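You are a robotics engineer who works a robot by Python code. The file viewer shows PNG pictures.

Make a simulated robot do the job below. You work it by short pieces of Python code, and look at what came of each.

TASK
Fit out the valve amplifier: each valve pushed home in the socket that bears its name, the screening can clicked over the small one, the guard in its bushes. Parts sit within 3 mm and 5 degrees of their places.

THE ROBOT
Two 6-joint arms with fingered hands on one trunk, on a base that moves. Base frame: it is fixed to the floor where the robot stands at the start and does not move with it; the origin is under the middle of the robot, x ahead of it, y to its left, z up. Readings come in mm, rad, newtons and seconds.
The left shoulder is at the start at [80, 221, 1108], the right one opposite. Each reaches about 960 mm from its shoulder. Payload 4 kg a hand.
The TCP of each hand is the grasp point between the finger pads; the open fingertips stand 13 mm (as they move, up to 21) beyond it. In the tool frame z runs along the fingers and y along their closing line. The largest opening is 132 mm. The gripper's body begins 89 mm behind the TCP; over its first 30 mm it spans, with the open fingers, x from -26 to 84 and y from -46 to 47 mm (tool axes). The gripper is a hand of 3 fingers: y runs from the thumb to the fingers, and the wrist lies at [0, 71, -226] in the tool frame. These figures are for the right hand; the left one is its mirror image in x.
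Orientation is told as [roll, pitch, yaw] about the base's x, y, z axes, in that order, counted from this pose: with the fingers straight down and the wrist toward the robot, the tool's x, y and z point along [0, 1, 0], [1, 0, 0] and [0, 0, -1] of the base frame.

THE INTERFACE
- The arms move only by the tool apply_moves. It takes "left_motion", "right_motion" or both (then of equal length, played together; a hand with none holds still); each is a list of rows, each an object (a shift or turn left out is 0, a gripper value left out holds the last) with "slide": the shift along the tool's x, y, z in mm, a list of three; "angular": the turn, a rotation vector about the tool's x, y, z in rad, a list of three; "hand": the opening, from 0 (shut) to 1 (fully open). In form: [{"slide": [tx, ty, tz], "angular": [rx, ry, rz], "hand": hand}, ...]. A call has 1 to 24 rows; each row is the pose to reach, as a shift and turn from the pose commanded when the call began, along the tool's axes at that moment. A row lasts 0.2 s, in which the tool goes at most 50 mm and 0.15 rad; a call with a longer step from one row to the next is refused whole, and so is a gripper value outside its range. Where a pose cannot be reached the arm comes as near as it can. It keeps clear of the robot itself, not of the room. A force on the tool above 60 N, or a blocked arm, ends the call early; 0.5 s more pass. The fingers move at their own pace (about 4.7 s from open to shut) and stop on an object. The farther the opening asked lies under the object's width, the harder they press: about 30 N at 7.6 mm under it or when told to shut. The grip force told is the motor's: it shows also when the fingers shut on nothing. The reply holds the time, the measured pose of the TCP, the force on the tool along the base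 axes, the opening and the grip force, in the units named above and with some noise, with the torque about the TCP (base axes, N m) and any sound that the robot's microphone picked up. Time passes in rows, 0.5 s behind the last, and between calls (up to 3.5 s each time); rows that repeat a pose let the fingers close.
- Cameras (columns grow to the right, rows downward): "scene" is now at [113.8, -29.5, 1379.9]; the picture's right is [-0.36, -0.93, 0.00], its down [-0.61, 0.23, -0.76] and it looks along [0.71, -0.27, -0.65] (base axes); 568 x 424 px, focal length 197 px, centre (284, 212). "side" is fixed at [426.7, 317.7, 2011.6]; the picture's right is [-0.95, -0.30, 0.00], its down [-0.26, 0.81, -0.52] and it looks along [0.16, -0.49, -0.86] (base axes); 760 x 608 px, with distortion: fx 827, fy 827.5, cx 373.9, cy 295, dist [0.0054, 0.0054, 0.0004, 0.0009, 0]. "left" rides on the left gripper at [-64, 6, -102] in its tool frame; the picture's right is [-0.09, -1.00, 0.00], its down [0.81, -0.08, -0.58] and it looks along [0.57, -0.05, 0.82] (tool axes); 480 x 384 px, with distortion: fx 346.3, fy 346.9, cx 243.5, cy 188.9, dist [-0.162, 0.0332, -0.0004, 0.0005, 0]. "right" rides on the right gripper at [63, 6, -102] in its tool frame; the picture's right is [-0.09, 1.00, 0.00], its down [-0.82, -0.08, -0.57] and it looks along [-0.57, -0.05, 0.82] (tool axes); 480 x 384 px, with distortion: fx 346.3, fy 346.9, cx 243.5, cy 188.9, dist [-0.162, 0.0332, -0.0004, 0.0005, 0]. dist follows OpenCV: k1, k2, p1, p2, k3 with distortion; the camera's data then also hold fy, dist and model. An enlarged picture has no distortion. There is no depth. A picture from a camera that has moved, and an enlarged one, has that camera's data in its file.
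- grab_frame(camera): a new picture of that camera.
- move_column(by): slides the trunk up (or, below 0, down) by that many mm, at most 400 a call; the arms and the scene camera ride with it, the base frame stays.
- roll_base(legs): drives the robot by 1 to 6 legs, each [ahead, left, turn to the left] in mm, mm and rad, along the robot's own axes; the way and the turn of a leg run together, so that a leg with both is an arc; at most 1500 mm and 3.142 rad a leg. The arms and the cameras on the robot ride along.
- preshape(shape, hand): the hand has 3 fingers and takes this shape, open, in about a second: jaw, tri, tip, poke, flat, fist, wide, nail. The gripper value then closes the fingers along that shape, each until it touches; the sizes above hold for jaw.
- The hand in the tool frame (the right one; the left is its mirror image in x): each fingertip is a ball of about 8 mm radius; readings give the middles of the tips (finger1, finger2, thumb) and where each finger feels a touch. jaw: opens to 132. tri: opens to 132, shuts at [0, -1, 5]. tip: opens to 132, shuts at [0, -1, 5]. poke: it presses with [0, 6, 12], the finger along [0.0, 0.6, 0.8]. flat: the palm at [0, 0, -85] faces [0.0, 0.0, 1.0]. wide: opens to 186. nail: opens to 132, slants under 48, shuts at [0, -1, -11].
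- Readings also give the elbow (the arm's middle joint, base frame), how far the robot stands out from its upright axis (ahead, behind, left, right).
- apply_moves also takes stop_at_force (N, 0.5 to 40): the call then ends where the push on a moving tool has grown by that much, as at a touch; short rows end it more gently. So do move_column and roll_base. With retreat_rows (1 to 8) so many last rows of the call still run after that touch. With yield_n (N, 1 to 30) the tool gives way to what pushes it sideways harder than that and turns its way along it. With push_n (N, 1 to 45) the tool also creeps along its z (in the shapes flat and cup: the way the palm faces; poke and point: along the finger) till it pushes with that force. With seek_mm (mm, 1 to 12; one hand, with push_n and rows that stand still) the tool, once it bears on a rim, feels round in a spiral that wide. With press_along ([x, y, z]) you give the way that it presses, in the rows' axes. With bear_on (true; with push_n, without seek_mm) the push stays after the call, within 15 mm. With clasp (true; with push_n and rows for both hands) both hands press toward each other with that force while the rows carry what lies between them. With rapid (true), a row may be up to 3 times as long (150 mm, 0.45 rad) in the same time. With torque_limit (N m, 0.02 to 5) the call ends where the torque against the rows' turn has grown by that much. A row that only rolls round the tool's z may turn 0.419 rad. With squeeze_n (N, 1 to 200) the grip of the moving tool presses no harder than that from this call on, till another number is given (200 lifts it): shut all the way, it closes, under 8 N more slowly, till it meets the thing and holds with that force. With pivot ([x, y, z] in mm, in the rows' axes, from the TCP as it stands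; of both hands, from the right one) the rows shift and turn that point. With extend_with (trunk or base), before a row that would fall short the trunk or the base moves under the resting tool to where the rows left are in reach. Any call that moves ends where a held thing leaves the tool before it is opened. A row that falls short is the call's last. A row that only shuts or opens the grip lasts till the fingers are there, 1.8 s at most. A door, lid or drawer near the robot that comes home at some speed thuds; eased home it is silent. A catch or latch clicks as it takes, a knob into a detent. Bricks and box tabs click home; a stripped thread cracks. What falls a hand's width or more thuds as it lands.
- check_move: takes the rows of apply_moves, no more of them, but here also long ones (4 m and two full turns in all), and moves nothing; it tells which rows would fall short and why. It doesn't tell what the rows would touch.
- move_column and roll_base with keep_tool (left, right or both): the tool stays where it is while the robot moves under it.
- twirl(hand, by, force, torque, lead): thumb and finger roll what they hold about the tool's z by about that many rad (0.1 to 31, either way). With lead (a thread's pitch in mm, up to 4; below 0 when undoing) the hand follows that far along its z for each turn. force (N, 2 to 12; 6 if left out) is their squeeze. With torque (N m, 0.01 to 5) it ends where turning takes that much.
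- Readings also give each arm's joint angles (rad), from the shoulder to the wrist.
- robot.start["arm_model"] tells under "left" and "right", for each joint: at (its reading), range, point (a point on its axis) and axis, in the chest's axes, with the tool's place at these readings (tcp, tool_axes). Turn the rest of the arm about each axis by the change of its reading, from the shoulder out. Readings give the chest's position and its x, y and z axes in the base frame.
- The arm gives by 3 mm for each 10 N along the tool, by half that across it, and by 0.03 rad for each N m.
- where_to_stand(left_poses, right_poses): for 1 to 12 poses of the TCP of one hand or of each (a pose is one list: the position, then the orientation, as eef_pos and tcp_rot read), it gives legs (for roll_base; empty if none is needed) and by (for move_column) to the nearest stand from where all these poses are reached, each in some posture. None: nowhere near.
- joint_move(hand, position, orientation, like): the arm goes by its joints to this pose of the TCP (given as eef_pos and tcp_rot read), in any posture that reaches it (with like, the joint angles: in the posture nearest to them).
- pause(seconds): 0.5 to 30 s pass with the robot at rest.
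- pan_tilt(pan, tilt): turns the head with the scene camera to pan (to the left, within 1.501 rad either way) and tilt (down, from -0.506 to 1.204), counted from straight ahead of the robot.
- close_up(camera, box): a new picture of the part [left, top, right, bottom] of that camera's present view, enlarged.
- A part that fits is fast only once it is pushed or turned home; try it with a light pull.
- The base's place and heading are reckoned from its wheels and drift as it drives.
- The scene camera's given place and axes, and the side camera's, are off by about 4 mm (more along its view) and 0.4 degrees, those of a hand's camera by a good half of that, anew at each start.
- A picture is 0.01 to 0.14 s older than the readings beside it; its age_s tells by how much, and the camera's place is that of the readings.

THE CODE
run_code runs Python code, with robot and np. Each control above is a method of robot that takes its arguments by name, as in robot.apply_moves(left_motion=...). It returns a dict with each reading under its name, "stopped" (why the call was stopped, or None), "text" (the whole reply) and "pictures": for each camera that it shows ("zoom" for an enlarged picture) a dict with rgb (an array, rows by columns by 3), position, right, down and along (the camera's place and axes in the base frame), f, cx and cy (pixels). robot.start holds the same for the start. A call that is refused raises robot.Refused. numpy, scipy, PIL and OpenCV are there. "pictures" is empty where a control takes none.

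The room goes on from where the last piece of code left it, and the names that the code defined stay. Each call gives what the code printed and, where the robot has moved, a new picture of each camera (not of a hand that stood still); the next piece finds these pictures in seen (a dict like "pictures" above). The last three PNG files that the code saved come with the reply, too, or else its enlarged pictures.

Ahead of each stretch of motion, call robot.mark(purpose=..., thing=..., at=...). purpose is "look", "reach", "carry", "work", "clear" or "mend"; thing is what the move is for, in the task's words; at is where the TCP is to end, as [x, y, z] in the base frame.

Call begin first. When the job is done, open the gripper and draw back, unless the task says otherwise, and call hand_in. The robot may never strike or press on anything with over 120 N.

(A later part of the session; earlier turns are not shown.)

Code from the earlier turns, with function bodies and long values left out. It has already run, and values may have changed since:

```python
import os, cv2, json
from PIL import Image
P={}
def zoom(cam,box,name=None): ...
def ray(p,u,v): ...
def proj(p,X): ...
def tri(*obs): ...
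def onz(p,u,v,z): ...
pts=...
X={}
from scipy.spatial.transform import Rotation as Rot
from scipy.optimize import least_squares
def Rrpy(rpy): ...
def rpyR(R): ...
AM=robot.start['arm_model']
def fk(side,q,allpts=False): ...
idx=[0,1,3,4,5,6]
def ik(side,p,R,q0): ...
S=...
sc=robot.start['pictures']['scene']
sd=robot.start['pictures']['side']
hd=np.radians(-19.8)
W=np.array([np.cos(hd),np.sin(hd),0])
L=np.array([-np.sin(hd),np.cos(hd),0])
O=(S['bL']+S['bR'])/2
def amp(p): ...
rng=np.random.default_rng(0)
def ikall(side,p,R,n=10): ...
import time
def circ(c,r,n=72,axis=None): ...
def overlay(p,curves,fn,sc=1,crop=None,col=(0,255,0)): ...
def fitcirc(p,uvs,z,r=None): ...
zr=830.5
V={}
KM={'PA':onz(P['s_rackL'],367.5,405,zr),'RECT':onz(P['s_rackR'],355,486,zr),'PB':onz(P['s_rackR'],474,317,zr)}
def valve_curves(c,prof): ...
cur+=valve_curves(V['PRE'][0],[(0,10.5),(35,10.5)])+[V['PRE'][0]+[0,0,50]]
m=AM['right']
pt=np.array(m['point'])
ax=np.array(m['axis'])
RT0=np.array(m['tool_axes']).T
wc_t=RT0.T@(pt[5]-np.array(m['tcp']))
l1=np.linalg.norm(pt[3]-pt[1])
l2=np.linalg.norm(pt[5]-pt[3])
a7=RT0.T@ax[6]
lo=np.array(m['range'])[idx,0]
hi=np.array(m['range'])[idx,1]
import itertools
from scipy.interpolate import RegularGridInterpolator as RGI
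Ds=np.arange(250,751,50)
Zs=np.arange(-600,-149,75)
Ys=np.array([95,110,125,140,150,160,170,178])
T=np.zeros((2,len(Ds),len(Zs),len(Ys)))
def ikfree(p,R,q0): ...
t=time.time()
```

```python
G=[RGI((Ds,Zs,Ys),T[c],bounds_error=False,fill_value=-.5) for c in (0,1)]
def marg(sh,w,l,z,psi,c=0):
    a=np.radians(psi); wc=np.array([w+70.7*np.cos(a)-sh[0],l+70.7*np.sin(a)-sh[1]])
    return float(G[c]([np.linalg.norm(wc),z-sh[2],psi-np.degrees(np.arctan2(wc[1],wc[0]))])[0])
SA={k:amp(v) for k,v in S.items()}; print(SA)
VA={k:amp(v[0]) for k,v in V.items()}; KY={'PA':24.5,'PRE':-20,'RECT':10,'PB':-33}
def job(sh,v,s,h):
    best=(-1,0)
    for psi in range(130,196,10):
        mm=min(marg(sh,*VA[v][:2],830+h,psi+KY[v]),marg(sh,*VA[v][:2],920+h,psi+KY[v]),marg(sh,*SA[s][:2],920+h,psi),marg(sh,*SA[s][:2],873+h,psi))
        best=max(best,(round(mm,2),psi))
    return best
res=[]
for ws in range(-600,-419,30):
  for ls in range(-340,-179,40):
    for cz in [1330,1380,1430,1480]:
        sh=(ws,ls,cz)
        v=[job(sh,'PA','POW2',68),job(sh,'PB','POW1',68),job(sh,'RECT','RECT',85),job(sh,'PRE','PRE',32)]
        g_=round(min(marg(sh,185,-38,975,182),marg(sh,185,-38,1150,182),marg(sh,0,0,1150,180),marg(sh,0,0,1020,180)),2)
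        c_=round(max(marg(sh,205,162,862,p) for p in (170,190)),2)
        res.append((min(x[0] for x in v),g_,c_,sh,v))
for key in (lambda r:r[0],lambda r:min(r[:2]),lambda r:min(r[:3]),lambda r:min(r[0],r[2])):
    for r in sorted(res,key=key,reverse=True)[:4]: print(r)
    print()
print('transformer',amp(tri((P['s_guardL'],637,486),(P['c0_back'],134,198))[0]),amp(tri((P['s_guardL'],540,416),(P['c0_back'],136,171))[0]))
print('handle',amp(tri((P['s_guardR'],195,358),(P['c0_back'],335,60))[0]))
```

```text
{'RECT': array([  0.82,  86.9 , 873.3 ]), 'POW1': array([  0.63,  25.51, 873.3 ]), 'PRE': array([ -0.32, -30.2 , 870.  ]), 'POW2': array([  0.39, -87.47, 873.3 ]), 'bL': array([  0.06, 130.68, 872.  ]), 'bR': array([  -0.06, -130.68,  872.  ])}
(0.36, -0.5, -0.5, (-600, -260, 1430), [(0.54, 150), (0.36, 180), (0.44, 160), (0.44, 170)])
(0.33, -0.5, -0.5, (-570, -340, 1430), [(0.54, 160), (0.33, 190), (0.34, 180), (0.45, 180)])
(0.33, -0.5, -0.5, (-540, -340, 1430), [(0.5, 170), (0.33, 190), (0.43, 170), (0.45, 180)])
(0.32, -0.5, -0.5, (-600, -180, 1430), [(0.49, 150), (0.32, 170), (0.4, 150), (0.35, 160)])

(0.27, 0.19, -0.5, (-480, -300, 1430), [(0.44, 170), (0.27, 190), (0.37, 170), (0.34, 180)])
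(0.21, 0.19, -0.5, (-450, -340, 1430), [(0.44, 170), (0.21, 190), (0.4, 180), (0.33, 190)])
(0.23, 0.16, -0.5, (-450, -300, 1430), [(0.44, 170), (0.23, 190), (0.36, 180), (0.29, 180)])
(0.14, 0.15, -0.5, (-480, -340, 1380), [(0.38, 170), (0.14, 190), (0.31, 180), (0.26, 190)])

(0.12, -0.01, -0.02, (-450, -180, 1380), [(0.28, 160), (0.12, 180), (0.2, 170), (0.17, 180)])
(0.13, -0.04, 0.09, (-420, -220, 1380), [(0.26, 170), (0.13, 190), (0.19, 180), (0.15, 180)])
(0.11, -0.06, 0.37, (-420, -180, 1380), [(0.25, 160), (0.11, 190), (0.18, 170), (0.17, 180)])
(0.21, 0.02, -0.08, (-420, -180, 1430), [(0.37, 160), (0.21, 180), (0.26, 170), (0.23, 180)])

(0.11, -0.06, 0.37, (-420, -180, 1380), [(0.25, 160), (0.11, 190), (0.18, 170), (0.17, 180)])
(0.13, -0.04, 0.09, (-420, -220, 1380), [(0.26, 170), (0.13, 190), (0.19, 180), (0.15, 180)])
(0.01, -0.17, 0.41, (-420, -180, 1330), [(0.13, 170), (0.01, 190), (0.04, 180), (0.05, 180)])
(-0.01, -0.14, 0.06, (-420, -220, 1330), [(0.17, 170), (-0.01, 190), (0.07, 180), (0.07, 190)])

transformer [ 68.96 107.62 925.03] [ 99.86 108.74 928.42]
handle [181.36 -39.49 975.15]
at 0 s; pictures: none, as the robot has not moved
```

```python
sh0=amp([80,-221,0]); print(sh0)
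for cz in (1380,1410):
  sh=(sh0[0],sh0[1],cz)
  for v,s,h in [('RECT','RECT',85),('PB','POW1',65),('PRE','PRE',32),('PA','POW2',65)]:
    for c in (0,1):
        print(cz,v,'AB'[c],[(psi,round(min(marg(sh,*VA[v][:2],830+h,psi+KY[v],c),marg(sh,*VA[v][:2],910+h,psi+KY[v],c),marg(sh,*SA[s][:2],1010,psi,c),marg(sh,*SA[s][:2],873+h,psi,c)),2)) for psi in range(130,181,10)])
R=Rrpy([0,0,hd+np.radians(160)]); p=np.array([626.5,-204.4,1010])
print(ikall('right',p-[3.8,.6,1400],R,12))
```

```text
[-621.82 -194.34    0.  ]
1380 RECT A [(130, 0.21), (140, 0.29), (150, 0.35), (160, 0.34), (170, 0.2), (180, 0.05)]
1380 RECT B [(130, 0.18), (140, 0.26), (150, 0.21), (160, 0.11), (170, -0.01), (180, -0.13)]
1380 PB A [(130, -0.5), (140, -0.5), (150, -0.5), (160, 0.18), (170, 0.26), (180, 0.2)]
1380 PB B [(130, -0.5), (140, -0.5), (150, -0.5), (160, 0.18), (170, 0.08), (180, -0.03)]
1380 PRE A [(130, -0.5), (140, -0.5), (150, -0.5), (160, 0.3), (170, 0.29), (180, 0.12)]
1380 PRE B [(130, -0.5), (140, -0.5), (150, -0.5), (160, 0.14), (170, 0.03), (180, -0.09)]
1380 PA A [(130, 0.34), (140, 0.42), (150, 0.45), (160, 0.36), (170, 0.2), (180, 0.03)]
1380 PA B [(130, 0.3), (140, 0.28), (150, 0.18), (160, 0.08), (170, -0.03), (180, -0.16)]
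1410 RECT A [(130, 0.13), (140, 0.36), (150, 0.41), (160, 0.38), (170, 0.22), (180, 0.06)]
1410 RECT B [(130, 0.09), (140, 0.27), (150, 0.21), (160, 0.11), (170, -0.01), (180, -0.13)]
1410 PB A [(130, -0.5), (140, -0.5), (150, -0.5), (160, 0.24), (170, 0.33), (180, 0.22)]
1410 PB B [(130, -0.5), (140, -0.5), (150, -0.5), (160, 0.19), (170, 0.09), (180, -0.03)]
1410 PRE A [(130, -0.5), (140, -0.5), (150, -0.5), (160, 0.36), (170, 0.31), (180, 0.13)]
1410 PRE B [(130, -0.5), (140, -0.5), (150, -0.5), (160, 0.14), (170, 0.03), (180, -0.09)]
1410 PA A [(130, 0.4), (140, 0.48), (150, 0.49), (160, 0.39), (170, 0.21), (180, 0.04)]
1410 PA B [(130, 0.32), (140, 0.28), (150, 0.19), (160, 0.09), (170, -0.03), (180, -0.15)]
[(array([-0.13,  0.43,  0.  ,  1.74,  2.65,  1.64,  0.65]), np.float64(0.21192602628164092)), (array([-0.13,  0.43,  0.  ,  1.74, -0.49, -1.64, -2.49]), np.float64(0.36991468601970223))]
at 0 s; pictures: none, as the robot has not moved
```

```python
def show(r,s='right'):
    print('t',r['time'],'stopped',r['stopped'],'pos',r[s+'_eef_pos'],'rot',r[s+'_tcp_rot'],'F',r[s+'_contact_force'],'M',r[s+'_moment'],'gap',r[s+'_finger_gap'],'grip',r[s+'_grip_force'],'tips',r[s+'_fingertips'],'q',r[s+'_joint angles'],'chest',r['chest position'])
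    for k in r:
        if k not in robot.start and k!='pictures': print('  ',k,r[k])
p=[626.5,-204.4,1005.]; yaw=hd+np.radians(165)
robot.mark(purpose='reach',thing='RECT valve',at=p)
r=robot.move_column(by=290); show(r)
r=robot.joint_move(hand='right',position=p,orientation=[0,0,float(yaw)],like=[-0.12,0.43,0,1.74,-0.43,-1.62,-2.57]); show(r); print(r['text'])
```

```text
t 4.1 stopped None pos [248.5, -231.4, 1461.1] rot [0.0, 0.003, 0.0] F [0.0, -0.5, 0.3] M [0.0, -0.01, -0.02] gap 132.0 grip 0.1 tips [[12.3, 73.3, 4.5], [-12.3, 73.2, 5.0], [0.5, -74.5, 4.2]] q [0.047, 1.403, 0.0, 2.269, 0.033, 1.913, -0.024] chest [4.7, 1.1, 1398.2]
t 10.8 stopped None pos [626.9, -203.5, 1005.9] rot [0.001, -0.002, 2.532] F [-0.8, 0.2, 0.2] M [0.0, 0.03, -0.03] gap 132.0 grip 0.0 tips [[12.3, 73.3, 4.5], [-12.3, 73.2, 5.0], [0.5, -74.5, 4.2]] q [-0.115, 0.414, 0.0, 1.763, -0.44, -1.609, -2.564] chest [4.9, 1.5, 1398.0]
time: 10.8
left_eef_pos: [532.8, 687.3, 1008.6]
left_tcp_rot: [0.374, -0.342, -0.067]
left_contact_force: [1.3, -0.1, 0.9]
left_moment: [0.01, 0.0, 0.02]
left_finger_gap: 132.0
left_grip_force: 0.1
left_shape: jaw
left_fingertips: [[-11.7, 73.8, 5.2], [11.4, 74.1, 4.9], [1.0, -75.3, 4.0]]
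left_joint angles: [0.716, 0.649, 0.0, 1.356, -0.531, -2.016, -0.822]
left_elbow: [274.7, 389.5, 1123.0]
right_eef_pos: [626.9, -203.5, 1005.9]
right_tcp_rot: [0.001, -0.002, 2.532]
right_contact_force: [-0.8, 0.2, 0.2]
right_moment: [0.0, 0.03, -0.03]
right_finger_gap: 132.0
right_grip_force: 0.0
right_shape: jaw
right_fingertips: [[12.3, 73.3, 4.5], [-12.3, 73.2, 5.0], [0.5, -74.5, 4.2]]
right_joint angles: [-0.115, 0.414, 0.0, 1.763, -0.44, -1.609, -2.564]
right_elbow: [262.9, -200.5, 1069.3]
trunk travel left (down, up): [-651.0, 189.0]
robot x, y, heading: [-0.2, 3.2, 0.002]
stands out: [702.0, 290.0, 706.0, 298.0]
chest position: [4.9, 1.5, 1398.0]
chest axes: [[1.0, 0.0, -0.0029], [0.0, 1.0, -0.0012], [0.0029, 0.0012, 1.0]]
head pan, tilt: [-0.368, 0.707]
at 11 s; pictures: scene, right, left, side
```

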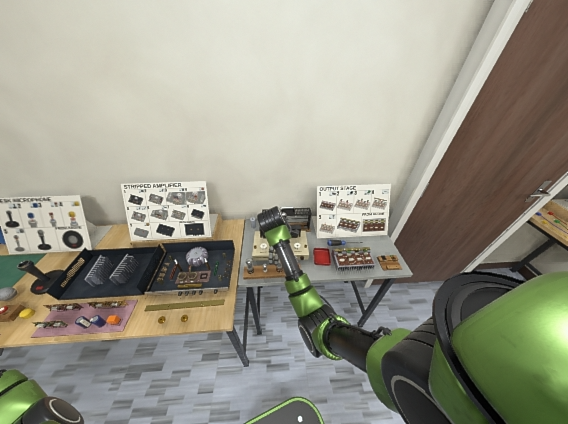

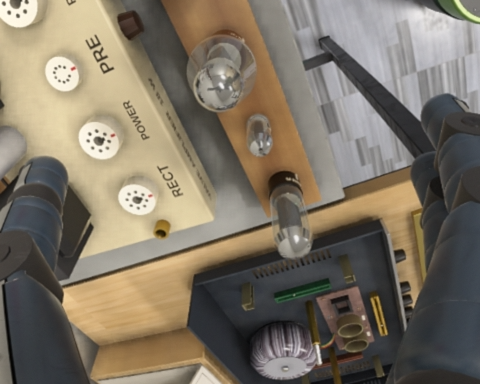

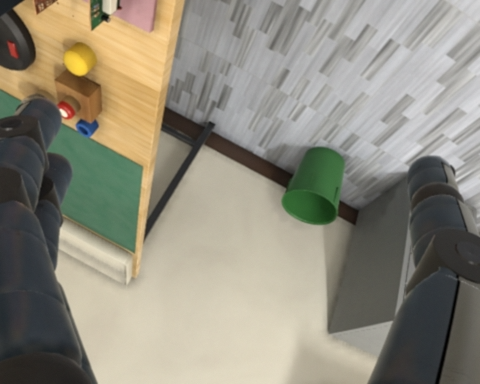

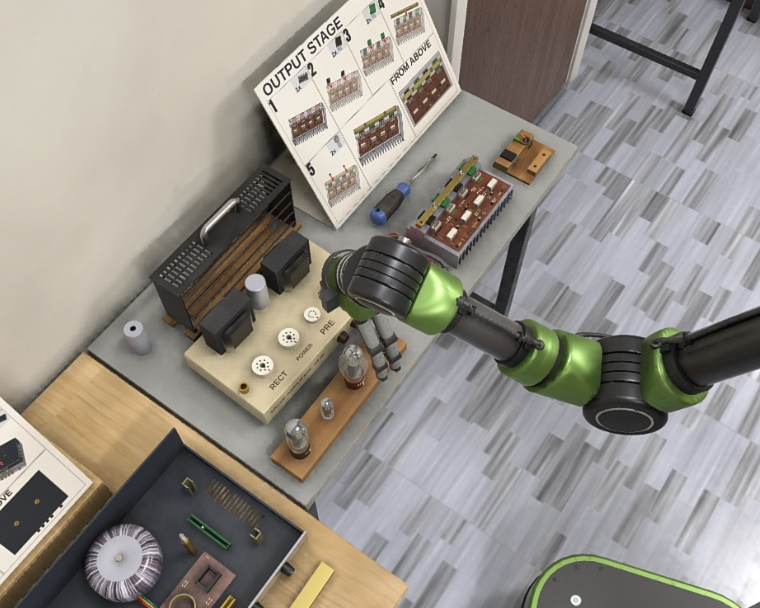

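```python
R1=r; P['h1']=seen['right']; print({a:b for a,b in P['h1'].items() if a!='rgb'})
zoom('right',[170,20,290,116],'h1_rect')
zoom('right',[50,110,215,242],'h1_sock')
zoom('right',[0,0,130,104],'h1_sock2')
```

```text
{'position': array([ 585. , -252.7, 1107.1]), 'right': array([-0.76,  0.65,  0.  ]), 'down': array([0.53, 0.63, 0.57]), 'along': array([ 0.37,  0.44, -0.82]), 'f': 346.3, 'cx': 243.5, 'cy': 188.9, 'fy': 346.9, 'dist': array([-0.16,  0.03, -0.  ,  0.  ,  0.  ]), 'model': 'radial', 'age_s': 0.133}
at 11 s; pictures: 016_zoom.png, 017_zoom.png, 018_zoom.png
```

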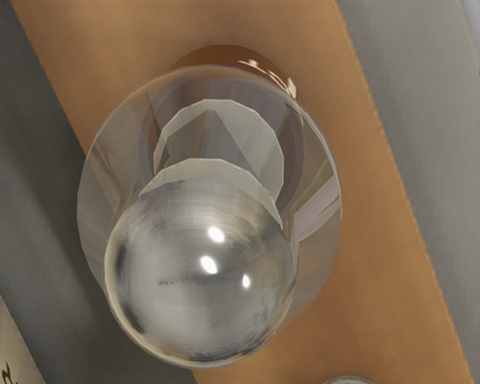

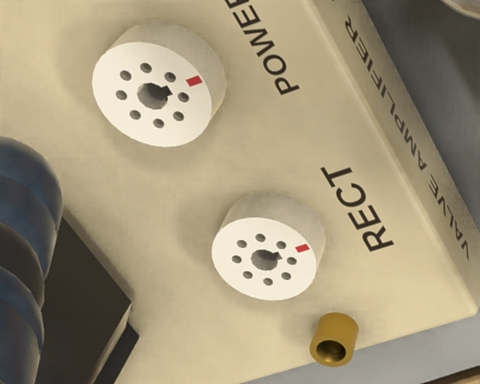

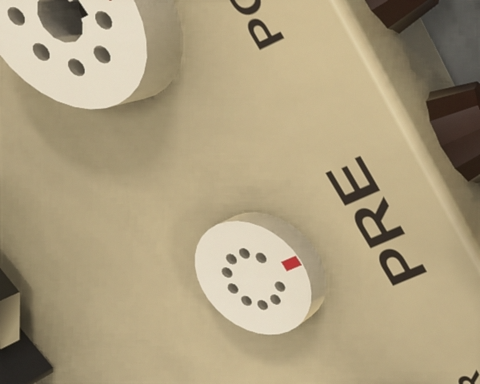

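```python
zoom('right',[220,103,300,167],'h1_pre')
zoom('right',[230,165,350,261],'h1_pa')
zoom('scene',[225,225,319,295],'c1')
```

```text
at 11 s; pictures: 019_zoom.png, 020_zoom.png, 021_zoom.png
```

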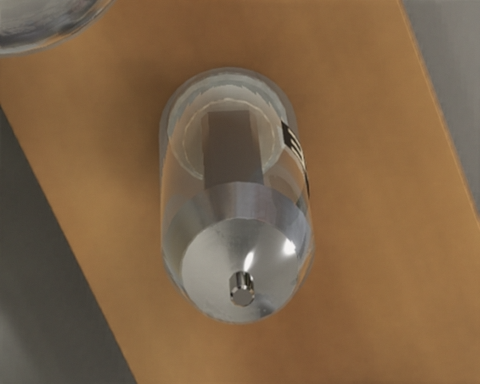

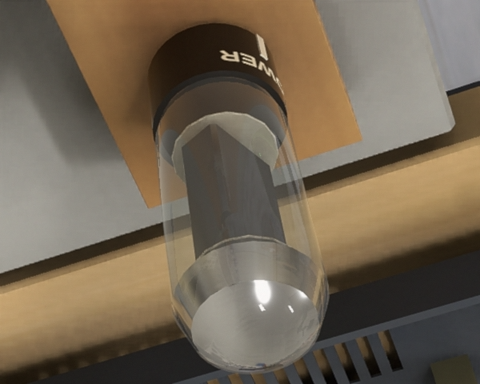

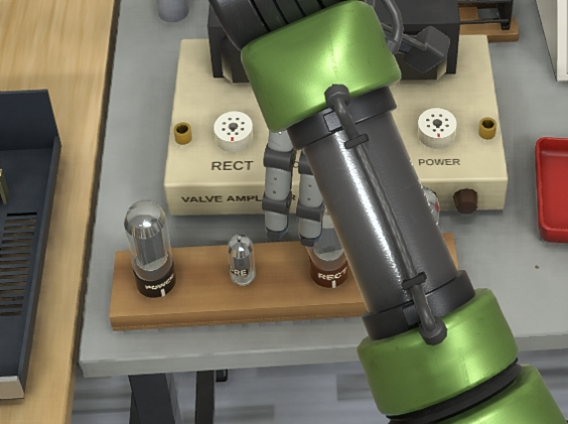

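```python
obs={k:list(v) for k,v in pts.items()}
for k,v in {'RECT':[('h1_sock',264,259),('c1',233,127.5)],'POW1':[('h1_sock',152.5,96)],'PRE':[('h1_sock2',253.5,279)],
 'POW2':[('h1_sock2',59.5,17.5),('s_sockR',375.5,211),('c1',437,123)],'bushL':[('h1_sock',331,351.5),('c1',183,129)],'bushR':[('s_sockR',482,102),('c1',487,123)],
 'pretip':[('h1_pre',243,297),('c1',238,237)],'rackBL':[('h1_pa',148,207),('c1',116,250)],'rackFL':[('h1_pa',361,139),('c1',110,313)]}.items(): obs.setdefault(k,[]).extend(v)
del obs['chFL']
CAM={'s':0,'c':1,'h':2}; BIAS=np.zeros((3,6))
def corr(p,kind,B=None):
    b=(BIAS if B is None else B)[CAM[kind]]
    Rc=np.stack([p['right'],p['down'],p['along']],1); q=dict(p); q['position']=p['position']+Rc@b[:3]
    Rn=Rc@Rot.from_rotvec(b[3:]).as_matrix(); q['right'],q['down'],q['along']=Rn.T; return q
def C(n): return corr(P[n],n[0])
def bundle():
    global BIAS,X
    names=list(obs); X0=np.array([tri(*[(P[a],u,v) for a,u,v in obs[k]])[0] for k in names])
    sig=np.array([[2.5,2.5,5,.004,.004,.004],[2.5,2.5,5,.004,.004,.004],[1.3,1.3,2.5,.0023,.0023,.0023]])
    def f(x):
        B=x[:18].reshape(3,6)*sig; XX=x[18:].reshape(-1,3); res=[x[:18]]
        for k,Xk in zip(names,XX):
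            for a,u,v in obs[k]: res.append((proj(corr(P[a],a[0],B),Xk)[0]-[u,v])/1.0)
        return np.concatenate(res)
    s=least_squares(f,np.r_[np.zeros(18),X0.ravel()],loss='soft_l1',f_scale=2)
    BIAS=s.x[:18].reshape(3,6)*sig; X=dict(zip(names,s.x[18:].reshape(-1,3)))
    cov=np.linalg.inv(s.jac.T@s.jac); print('rms',np.sqrt(np.mean(s.fun[18:]**2)),'sd first pt',np.sqrt(np.diag(cov))[18:21]); print(s.x[:18].reshape(3,6))
bundle()
for k in X: print(k,X[k],amp(X[k]))
zr=np.mean([X[k][2] for k in ('rackBL','rackFL','rackFR')]); print(zr)
V['PA']=fitcirc(C('s_rackL'),[(245,418),(262,439),(303,452),(345,437),(363,412)],zr)
V['PRE']=fitcirc(C('s_rackL'),[(434,190),(448,208),(472,214),(498,205),(511,186)],zr)
V['RECT']=fitcirc(C('s_rackR'),[(239,474),(258,502),(298,515),(338,502),(359,470)],zr)
V['PB']=fitcirc(C('s_rackR'),[(395,276),(415,306),(453,319),(492,306),(512,276)],zr)
print(V)
PROF={'PA':[(0,15.8),(20,15.8),(78,15.8),(88,12),(93,6)],'RECT':[(0,15.8),(20,15.8),(57,22),(92,14.3),(102,10)],'PRE':[(0,10.3),(38,10.3),(50,1.5)]}; PROF['PB']=PROF['PA']
cur=sum([valve_curves(V[k][0],PROF[k]) for k in V],[])
overlay(C('h1_rect'),cur,'a.png',2);overlay(C('h1_pa'),cur,'b.png',2);overlay(C('c0_front'),cur,'c.png',3,crop=[0,160,450,360])
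```

```text
rms 0.5060591022950173 sd first pt [1.75 1.52 2.03]
[[-0.65 -0.17 -0.28  0.96 -0.9   1.02]
 [ 0.42 -0.44 -0.26 -0.21  0.6   0.08]
 [ 0.37 -0.25  0.43  0.39  0.7  -0.31]]
RECT [ 772.48 -174.68  864.88] [ 14.03  83.81 864.88]
POW1 [ 751.18 -232.96  865.14] [ 13.73  21.76 865.14]
PRE [ 731.6  -286.66  859.92] [ 13.5  -35.4  859.92]
bushL [ 787.02 -133.03  863.46] [ 13.6  127.92 863.46]
can [ 992.22 -172.71  867.19] [220.11 160.1  867.19]
gFL [ 917.08 -214.01  935.51] [163.4   95.78 935.51]
gBL [ 975.68 -232.06  936.36] [224.65  98.65 936.36]
rackBL [717.21 -53.74 820.3 ] [-78.94 178.88 820.3 ]
rackFL [659.86 -36.15 820.67] [-138.86  176.    820.67]
rackFR [ 576.33 -303.32  819.31] [-126.95 -103.67  819.31]
pretip [ 657.11 -144.98  873.45] [-104.59   72.67  873.45]
POW2 [ 712.09 -340.31  865.36] [ 13.31 -92.48 865.36]
bushR [ 696.59 -380.78  864.73] [  12.44 -135.81  864.73]
820.0954786661823
{'PA': (array([678.77, -78.75, 820.1 ]), np.float64(16.002990130150064)), 'PRE': (array([ 657.84, -145.85,  820.1 ]), np.float64(10.340834565889256)), 'RECT': (array([ 636.74, -212.68,  820.1 ]), np.float64(16.15626625242235)), 'PB': (array([ 615.19, -279.28,  820.1 ]), np.float64(15.938618721706588))}
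at 11 s; pictures: a.png, b.png, c.png
```

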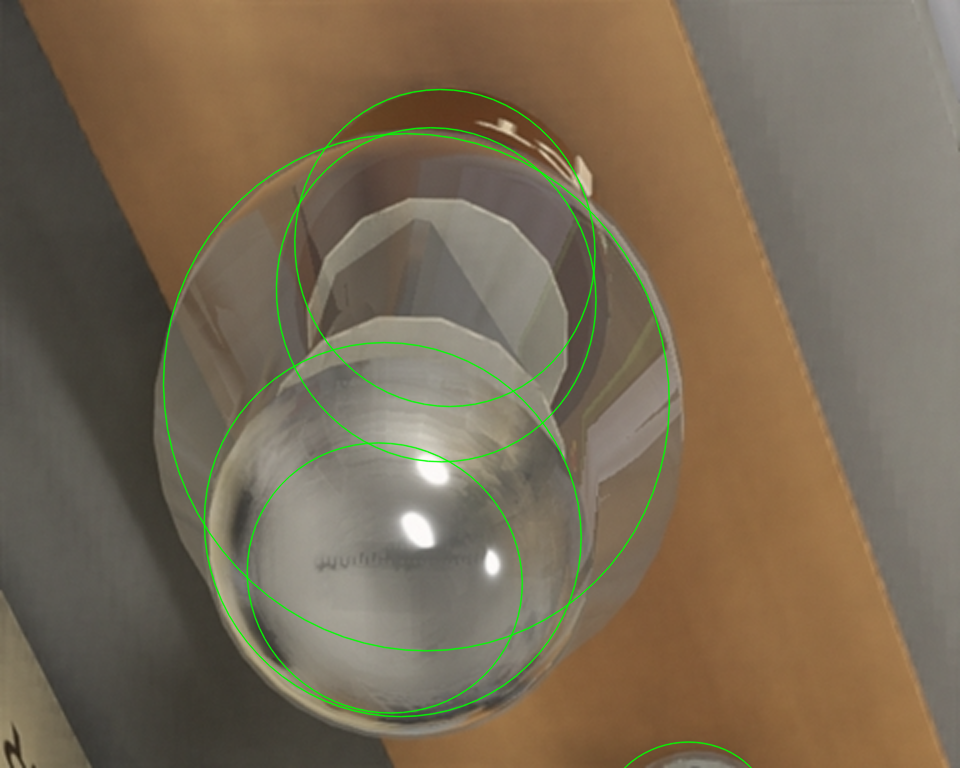

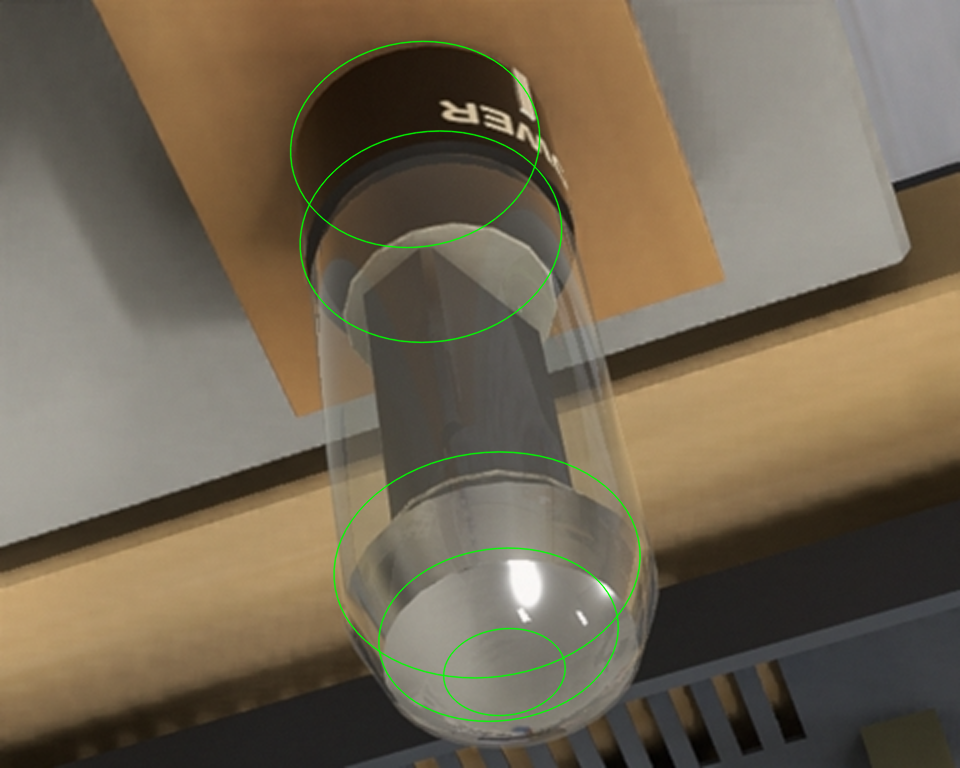

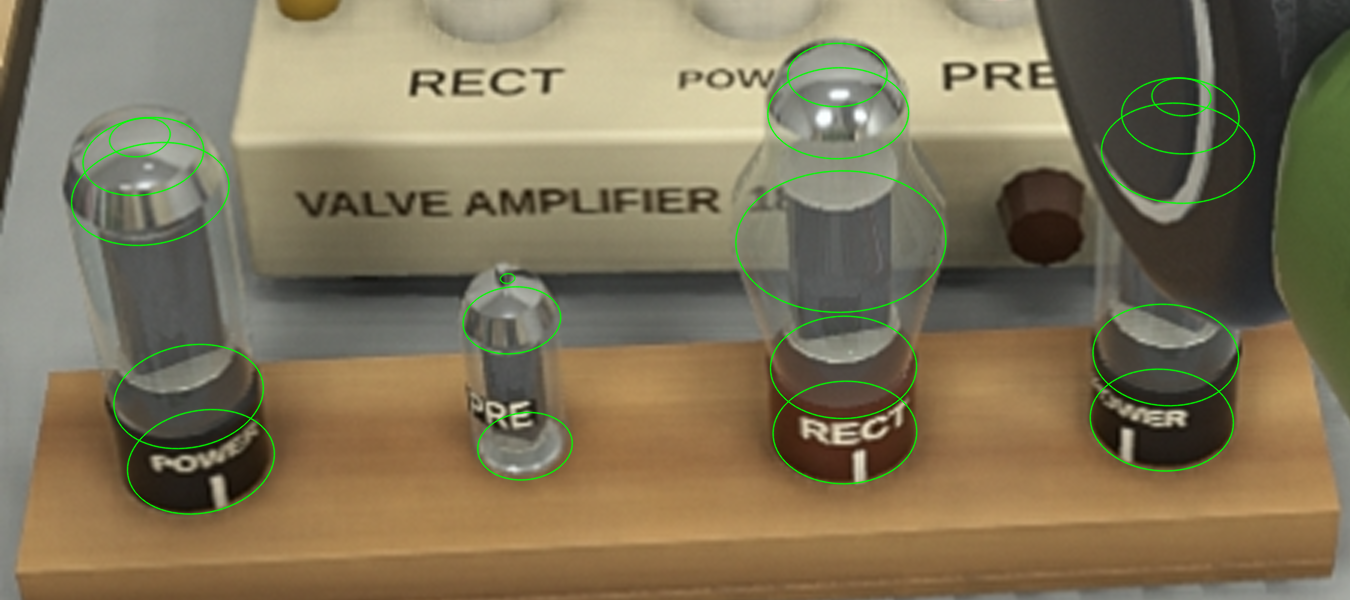

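```python
from scipy.interpolate import PchipInterpolator
d=X['RECT']-X['POW2']; print(np.degrees(np.arctan2(d[1],d[0]))-90); d=X['bushL']-X['bushR']; print(np.degrees(np.arctan2(d[1],d[0]))-90)
hd=np.radians(-20.04); W=np.array([np.cos(hd),np.sin(hd),0]); L=np.array([-np.sin(hd),np.cos(hd),0]); O=(X['bushL']+X['bushR'])/2; O[2]=0
UP=np.array([0,0,1.])
def Rpsi(psi): return Rrpy([0,0,hd+np.radians(psi)])
CMD={'p':np.array(p,float),'R':Rrpy([0,0,yaw])}
def mkrows(poses,hands=None):
    rows=[]
    for i,(pp,RR) in enumerate(poses):
        row={'slide':[float(x) for x in CMD['R'].T@(pp-CMD['p'])],'angular':[float(x) for x in Rot.from_matrix(CMD['R'].T@RR).as_rotvec()]}
        h=hands[i] if isinstance(hands,(list,np.ndarray)) else hands
        if h is not None: row['hand']=float(h)
        rows.append(row)
    return rows
def path(wps,R1=None,n=None,step=30,rad=25,rot=(0,1)):
    # polyline through wps with rounded corners, eased in and out
    pts_=[CMD['p']]+[np.array(w,float) for w in wps]; dense=[pts_[0]]
    for i in range(1,len(pts_)-1):
        a,b,c=pts_[i-1:i+2]; la,lc=np.linalg.norm(b-a),np.linalg.norm(c-b); 
        s=b+(a-b)/la*min(rad,la/2); e=b+(c-b)/lc*min(rad,lc/2)
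        dense+=[(1-t)**2*s+2*t*(1-t)*b+t*t*e for t in np.linspace(0,1,12)]
    dense=np.array(dense+[pts_[-1]]); s=np.r_[0,np.cumsum(np.linalg.norm(np.diff(dense,axis=0),axis=1)+1e-9)]
    R1=CMD['R'] if R1 is None else R1; rv=Rot.from_matrix(CMD['R'].T@R1).as_rotvec()
    if n is None: n=int(min(24,max(2,np.ceil(1.4*s[-1]/step),np.ceil(1.5*np.linalg.norm(rv)/.12/(rot[1]-rot[0])))))
    out=[]
    for t in np.arange(1,n+1)/n:
        u=.3*t+.7*(3*t*t-2*t**3); ur=np.clip((u-rot[0])/(rot[1]-rot[0]),0,1)
        out.append((np.array([np.interp(u*s[-1],s,dense[:,k]) for k in range(3)]),CMD['R']@Rot.from_rotvec(rv*ur).as_matrix()))
    return out
def meas(r): return np.array(r['right_eef_pos']),Rrpy(r['right_tcp_rot'])
def run(poses,hand=None,**kw):
    global LAST
    r=robot.apply_moves(right_motion=mkrows(poses,hand),**kw); LAST=r
    if r['stopped'] or 'push_n' in kw or 'yield_n' in kw: CMD['p'],CMD['R']=meas(r)
    else: CMD['p'],CMD['R']=poses[-1]
    show(r); print('  off',meas(r)[0]-poses[-1][0])
    ex=[l for l in r['text'].split('\n') if l.split(':')[0] not in robot.start]
    if ex: print('  ',ex)
    return r
Rg=Rpsi(165); g=V['RECT'][0]+UP*70-Rg@[0,.75,0]
robot.mark(purpose='reach',thing='RECT valve',at=list(g))
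r=run(path([g+UP*70,g],Rg,n=13),hand=70/132)
P['h2']=r['pictures']['right']
zoom('right',[130,20,370,212],'h2_v'); zoom('side',[290,315,415,415],'s2')
```

```text
-20.034020035787194
-20.051274899924536
t 13.8 stopped None pos [637.0, -213.5, 891.4] rot [0.001, -0.002, 2.532] F [0.2, 0.4, -0.5] M [0.01, 0.02, -0.02] gap 69.2 grip 0.1 tips [[11.9, 42.3, 5.1], [-11.1, 42.1, 5.3], [0.1, -43.9, 4.3]] q [-0.094, 0.339, 0.0, 1.52, -0.443, -1.316, -2.447] chest [4.8, 1.4, 1398.0]
   right joints allow a turn about the tool's z of [1.396, -0.524]
  off [-0.35 -0.39  1.3 ]
   ["right joints allow a turn about the tool's z of: [1.396, -0.524]"]
Traceback (most recent call last):
  File "code16", line 44, in <module>
    P['h2']=r['pictures']['right']
            ~~~~~~~~~~~~~^^^^^^^^^
KeyError: 'right'
at 14 s; pictures: scene, right, side
```

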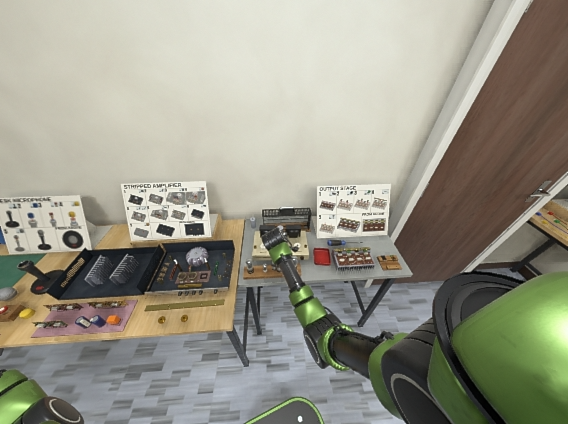

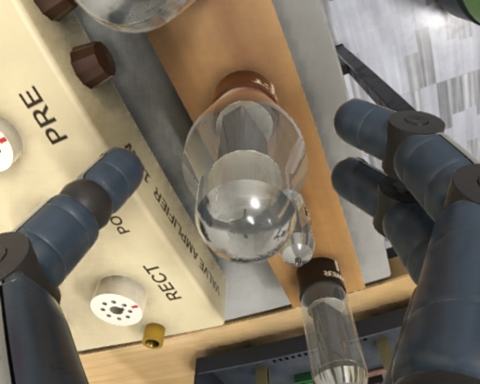

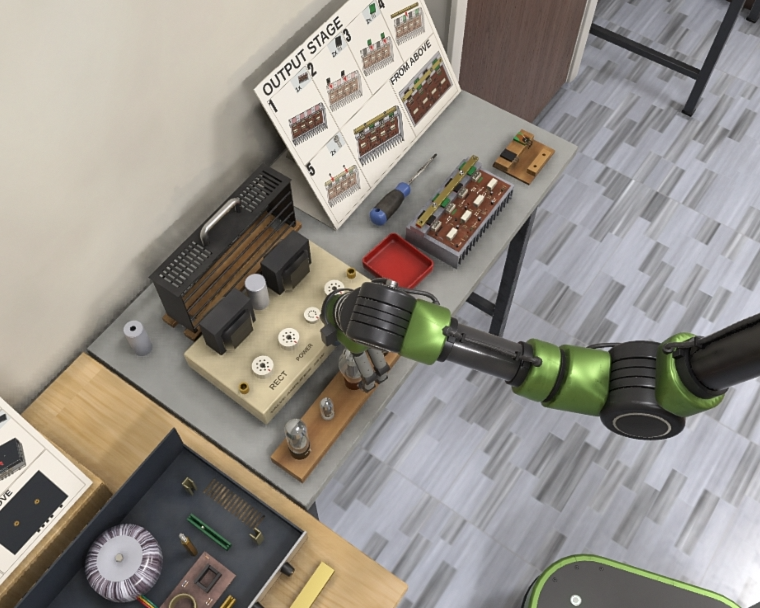

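```python
P['h2']=seen['right']
zoom('right',[100,50,390,282],'h2_v'); zoom('side',[290,315,415,415],'s2'); zoom('right',[75,265,195,361],'h2_s')
PROF['RECT']=[(0,16),(20,16),(66,22.5),(94,14.5)]
pp,RR=meas(LAST)
cur=valve_curves(V['RECT'][0],PROF['RECT'])+[circ(pp+RR@t,8,axis=pp+RR@t-C('h2')['position']) for t in np.array(LAST['right_fingertips'])]
overlay(C('h2_v'),cur,'a.png',2); overlay(C('h2_s'),[X['RECT'],X['bushL']],'b.png',2); overlay(C('s2'),[],'c.png')
```

```text
at 14 s; pictures: a.png, b.png, c.png
```

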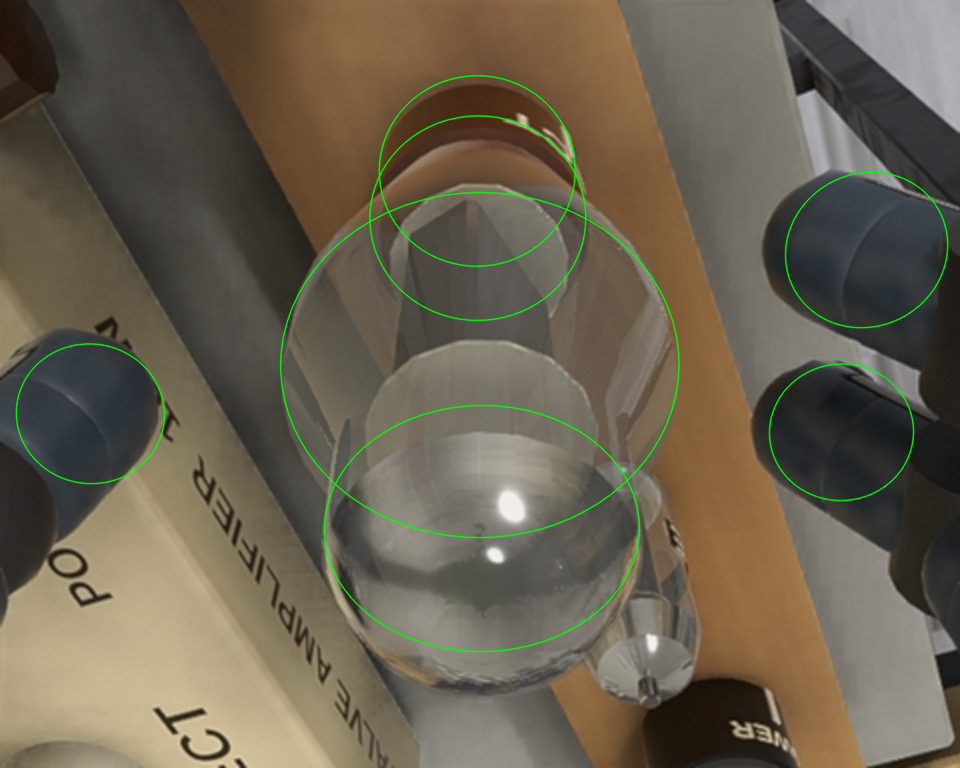

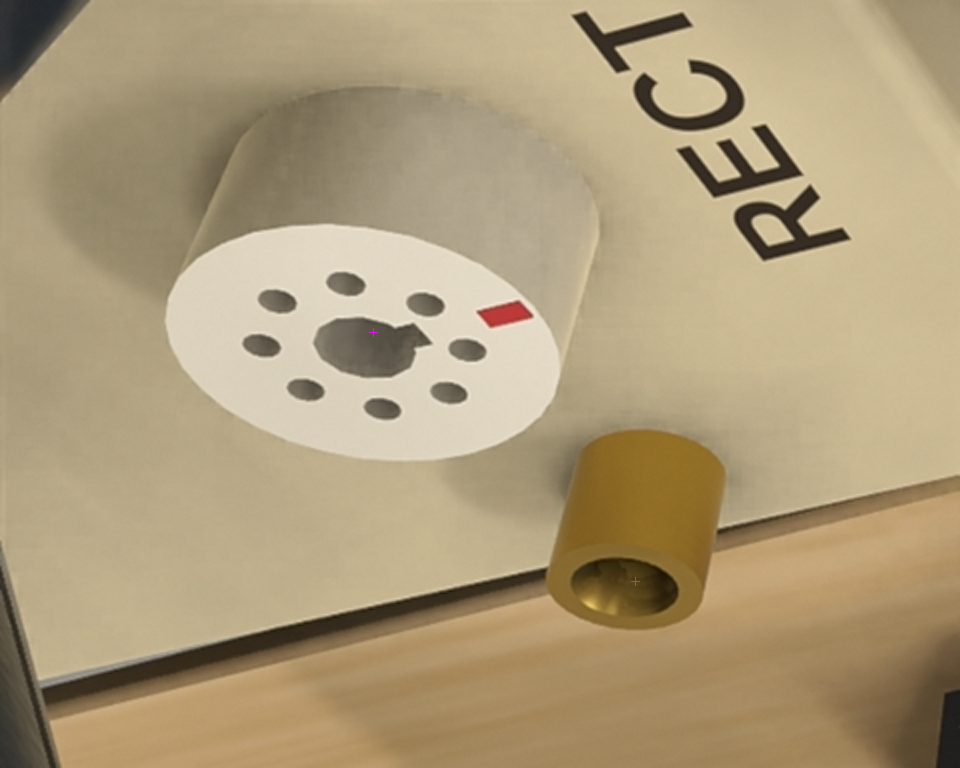

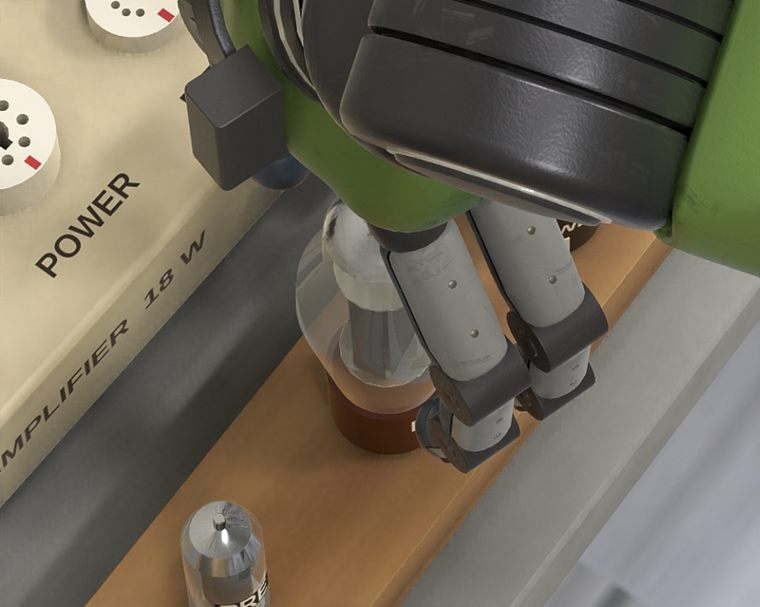

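```python
obs['RECT'].append(('h2_s',365/2-.25,347/2-.25)); obs['bushL'].append(('h2_s',624/2-.25,587/2-.25)); obs['pretip'].append(('h2_v',649/2-.25,699/2-.25))
bundle()
for k in X: print(k,X[k],amp(X[k]))
robot.mark(purpose='reach',thing='RECT valve',at=list(g-UP*6))
ps=path([g-UP*6],n=2); ps+=[ps[-1]]
r=run(ps,hand=[.45,.37,0],squeeze_n=18)
print(r['text'])
zoom('right',[100,50,390,282],'h3_v'); zoom('side',[290,315,415,415],'s3')
```

```text
rms 0.6188048532954138 sd first pt [1.65 1.53 1.87]
[[-0.77 -0.28 -0.05  1.07 -0.93  1.21]
 [ 0.61 -0.74 -0.17 -0.07  0.5   0.02]
 [ 0.6  -0.28  0.59 -0.2  -0.87 -1.92]]
RECT [ 772.61 -174.85  866.86] [  0.82  87.64 866.86]
POW1 [ 751.49 -233.12  866.6 ] [  0.94  25.66 866.6 ]
PRE [ 731.87 -286.57  861.66] [  0.83 -31.28 861.66]
bushL [ 787.5  -133.57  864.66] [  0.67 131.52 864.66]
can [ 992.22 -173.16  868.67] [206.56 164.48 868.67]
gFL [ 917.15 -214.36  936.82] [150.15 100.05 936.82]
gBL [ 975.61 -232.38  937.77] [211.25 103.16 937.77]
rackBL [717.94 -54.45 820.99] [-91.8  182.02 820.99]
rackFL [660.73 -36.93 821.01] [-151.55  178.87  821.01]
rackFR [ 577.02 -303.57  820.26] [-138.82 -100.31  820.26]
pretip [ 657.81 -145.54  874.08] [-117.07   75.84  874.08]
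POW2 [ 712.16 -339.67  867.8 ] [  0.51 -87.92 867.8 ]
bushR [ 696.91 -380.62  866.32] [   0.22 -131.61  866.32]
t 15.9 stopped None pos [637.0, -212.9, 884.7] rot [0.001, -0.002, 2.532] F [0.1, 0.3, -0.1] M [-0.02, -0.05, -0.03] gap 37.9 grip 12.1 tips [[12.2, 25.6, 5.2], [-12.2, 27.5, 5.1], [0.1, -26.2, 3.2]] q [-0.094, 0.333, 0.0, 1.51, -0.445, -1.302, -2.44] chest [4.9, 1.4, 1398.0]
   right_touch [[9.4, 22.4, 3.6], [-8.7, 22.6, 4.2], [0.0, -19.9, 3.1]]
   right joints allow a turn about the tool's z of [1.396, -0.524]
  off [-0.35  0.21  0.6 ]
   ['right_touch: [[9.4, 22.4, 3.6], [-8.7, 22.6, 4.2], [0.0, -19.9, 3.1]]', "right joints allow a turn about the tool's z of: [1.396, -0.524]"]
time: 15.9
left_eef_pos: [532.9, 687.2, 1008.6]
left_tcp_rot: [0.374, -0.342, -0.067]
left_contact_force: [-0.2, -0.3, -0.1]
left_moment: [-0.03, 0.03, -0.04]
left_finger_gap: 132.0
left_grip_force: 0.1
left_shape: jaw
left_fingertips: [[-11.7, 73.8, 5.2], [11.4, 74.1, 4.9], [1.0, -75.3, 4.0]]
left_joint angles: [0.716, 0.649, 0.0, 1.356, -0.531, -2.016, -0.822]
left_elbow: [274.7, 389.5, 1123.0]
right_eef_pos: [637.0, -212.9, 884.7]
right_tcp_rot: [0.001, -0.002, 2.532]
right_contact_force: [0.1, 0.3, -0.1]
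right_moment: [-0.02, -0.05, -0.03]
right_finger_gap: 37.9
right_grip_force: 12.1
right_shape: jaw
right_fingertips: [[12.2, 25.6, 5.2], [-12.2, 27.5, 5.1], [0.1, -26.2, 3.2]]
right_touch: [[9.4, 22.4, 3.6], [-8.7, 22.6, 4.2], [0.0, -19.9, 3.1]]
right_joint angles: [-0.094, 0.333, 0.0, 1.51, -0.445, -1.302, -2.44]
right_elbow: [240.4, -208.0, 1057.2]
right joints allow a turn about the tool's z of: [1.396, -0.524]
trunk travel left (down, up): [-651.0, 189.0]
robot x, y, heading: [-0.2, 3.2, 0.002]
stands out: [699.0, 290.0, 706.0, 297.0]
chest position: [4.9, 1.4, 1398.0]
chest axes: [[1.0, 0.0, -0.003], [0.0, 1.0, -0.0011], [0.003, 0.0011, 1.0]]
head pan, tilt: [-0.368, 0.707]
at 16 s; pictures: scene, right, side, 028_zoom.png, 029_zoom.png
```

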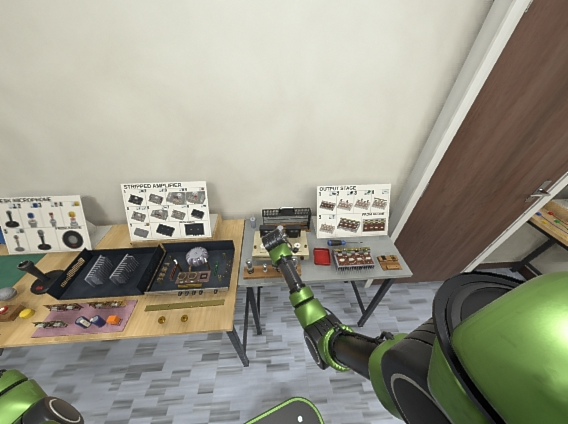

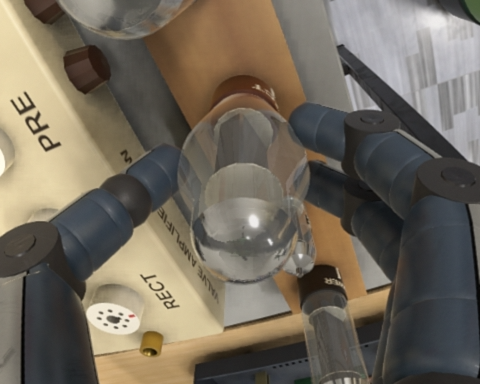

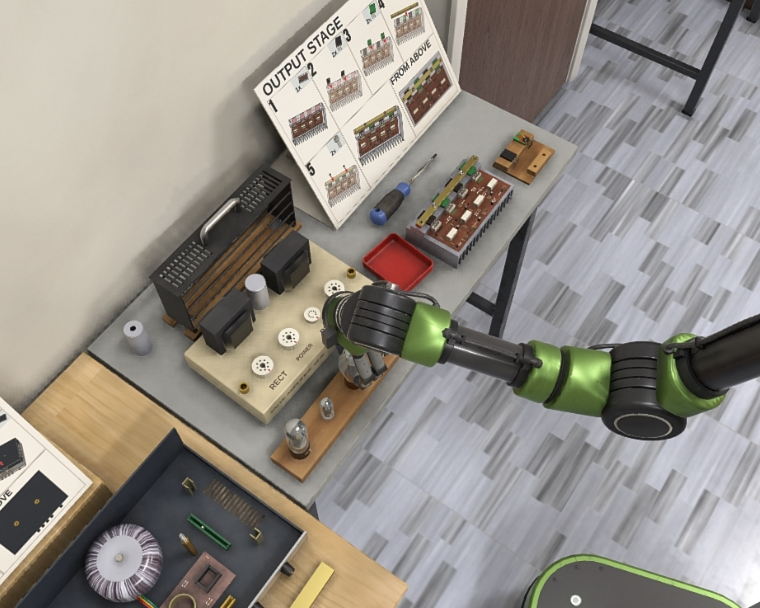

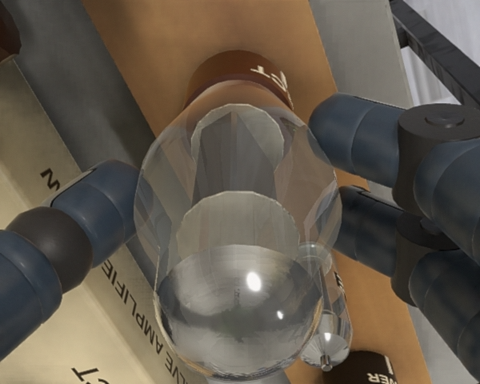

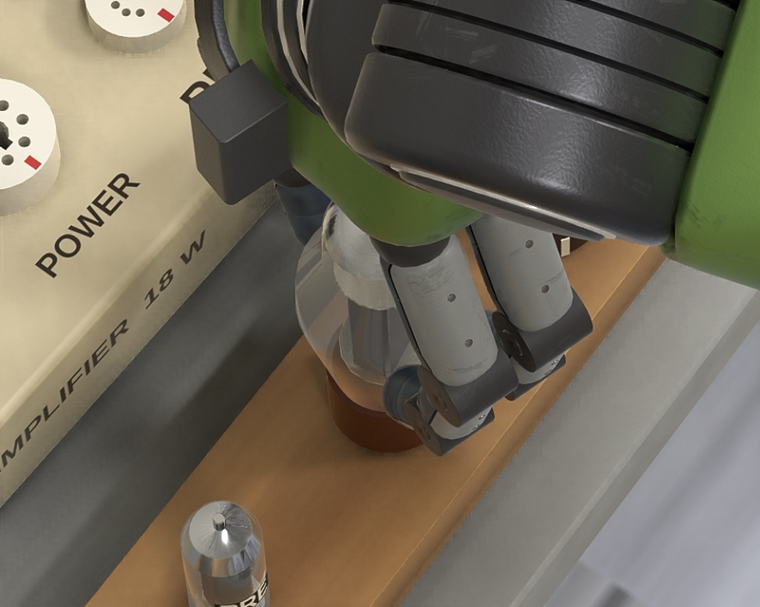

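```python
zr=np.mean([X[k][2] for k in ('rackBL','rackFL','rackFR')])
def refitV():
    V['PA']=fitcirc(C('s_rackL'),[(245,418),(262,439),(303,452),(345,437),(363,412)],zr)
    V['PRE']=fitcirc(C('s_rackL'),[(434,190),(448,208),(472,214),(498,205),(511,186)],zr)
    V['RECT']=fitcirc(C('s_rackR'),[(239,474),(258,502),(298,515),(338,502),(359,470)],zr)
    V['PB']=fitcirc(C('s_rackR'),[(395,276),(415,306),(453,319),(492,306),(512,276)],zr)
refitV(); print(V)
def keyang(p,u,v,c,rad):
    o,d=ray(p,u,v); oc=(o-c)[:2]; A=d[:2]@d[:2]; B=2*oc@d[:2]; Cc=oc@oc-rad*rad; t=(-B-np.sqrt(max(B*B-4*A*Cc,0)))/(2*A)
    q=o+t*d-c; return round(float(np.degrees(np.arctan2(-q@L,-q@W))),1),round(float(q[2]),1)
print('RECT',keyang(C('c0_front'),286.1,315.3,V['RECT'][0],16.4),keyang(C('s_rackR'),356,476,V['RECT'][0],16.4),keyang(C('c1'),333,283,V['RECT'][0],16.4),keyang(C('h1_rect'),292,88,V['RECT'][0],16.4))
print('PA',keyang(C('c0_front'),72.8,323.7,V['PA'][0],16.4),keyang(C('c1'),162.5,292,V['PA'][0],16.4),keyang(C('h1_pa'),262,47,V['PA'][0],16.4))
print('PB',keyang(C('c0_front'),375.4,308,V['PB'][0],16.4),keyang(C('s_rackR'),474,308,V['PB'][0],16.4))
inh=CMD['R'].T@(V['RECT'][0]-CMD['p']); print('in hand',inh)
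Rs=Rpsi(165-10.5); tgt=X['RECT']+UP*26-Rs@inh
robot.mark(purpose='carry',thing='RECT valve',at=list(tgt))
r=run(path([CMD['p']+UP*24],n=5),stop_at_force=12)
if not r['stopped']:
    a=CMD['p'].copy(); a[2]=tgt[2]+8
    r=run(path([a,tgt+UP*8,tgt],Rs,n=12,rot=(.2,.9)))
    zoom('right',[170,30,320,150],'h4_v'); zoom('side',[200,300,325,400],'s4'); zoom('scene',[225,205,319,275],'c4')
```

```text
{'PA': (array([679.52, -79.43, 820.75]), np.float64(15.986057172261429)), 'PRE': (array([ 658.57, -146.45,  820.75]), np.float64(10.329758323000824)), 'RECT': (array([ 637.44, -213.2 ,  820.75]), np.float64(16.138806394506297)), 'PB': (array([ 615.88, -279.71,  820.75]), np.float64(15.92139336975485))}
RECT (11.3, 5.6) (14.5, 3.1) (9.3, 6.3) (7.5, 2.2)
PA (23.7, 5.8) (23.4, 5.6) (20.9, 4.3)
PB (-31.8, 6.5) (-33.2, 5.4)
in hand [ 0.01 -0.13 63.34]
t 17.5 stopped None pos [637.1, -213.2, 910.7] rot [0.001, -0.002, 2.532] F [0.3, 0.6, -0.3] M [0.01, -0.03, 0.01] gap 37.8 grip 17.9 tips [[12.2, 25.6, 5.2], [-11.2, 26.6, 5.1], [0.1, -26.2, 3.2]] q [-0.096, 0.347, 0.0, 1.562, -0.438, -1.361, -2.466] chest [4.8, 1.4, 1398.0]
   right_touch [[9.3, 20.9, 4.0], [-9.2, 22.8, 4.2], [0.2, -19.7, 3.7]]
   right joints allow a turn about the tool's z of [1.222, -0.349]
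  off [-0.25 -0.09  2.6 ]
   ['right_touch: [[9.3, 20.9, 4.0], [-9.2, 22.8, 4.2], [0.2, -19.7, 3.7]]', "right joints allow a turn about the tool's z of: [1.222, -0.349]"]
t 20.4 stopped None pos [772.8, -174.7, 956.7] rot [-0.001, 0.001, 2.345] F [0.4, 0.7, 0.2] M [0.0, -0.01, 0.05] gap 37.8 grip 17.7 tips [[12.2, 25.6, 5.2], [-11.2, 26.6, 5.1], [0.1, -26.2, 3.2]] q [-0.148, 0.829, 0.0, 0.885, -0.571, -1.302, -2.157] chest [5.5, 1.0, 1397.4]
   right_touch [[9.6, 21.0, 4.3], [-8.9, 22.8, 3.9], [-0.4, -20.4, 3.0]]
   right joints allow a turn about the tool's z of [0.524, -0.698]
  off [0.27 0.05 0.49]
   ['right_touch: [[9.6, 21.0, 4.3], [-8.9, 22.8, 3.9], [-0.4, -20.4, 3.0]]', "right joints allow a turn about the tool's z of: [0.524, -0.698]"]
at 20 s; pictures: scene, right, side, 033_zoom.png, 034_zoom.png, 035_zoom.png
```

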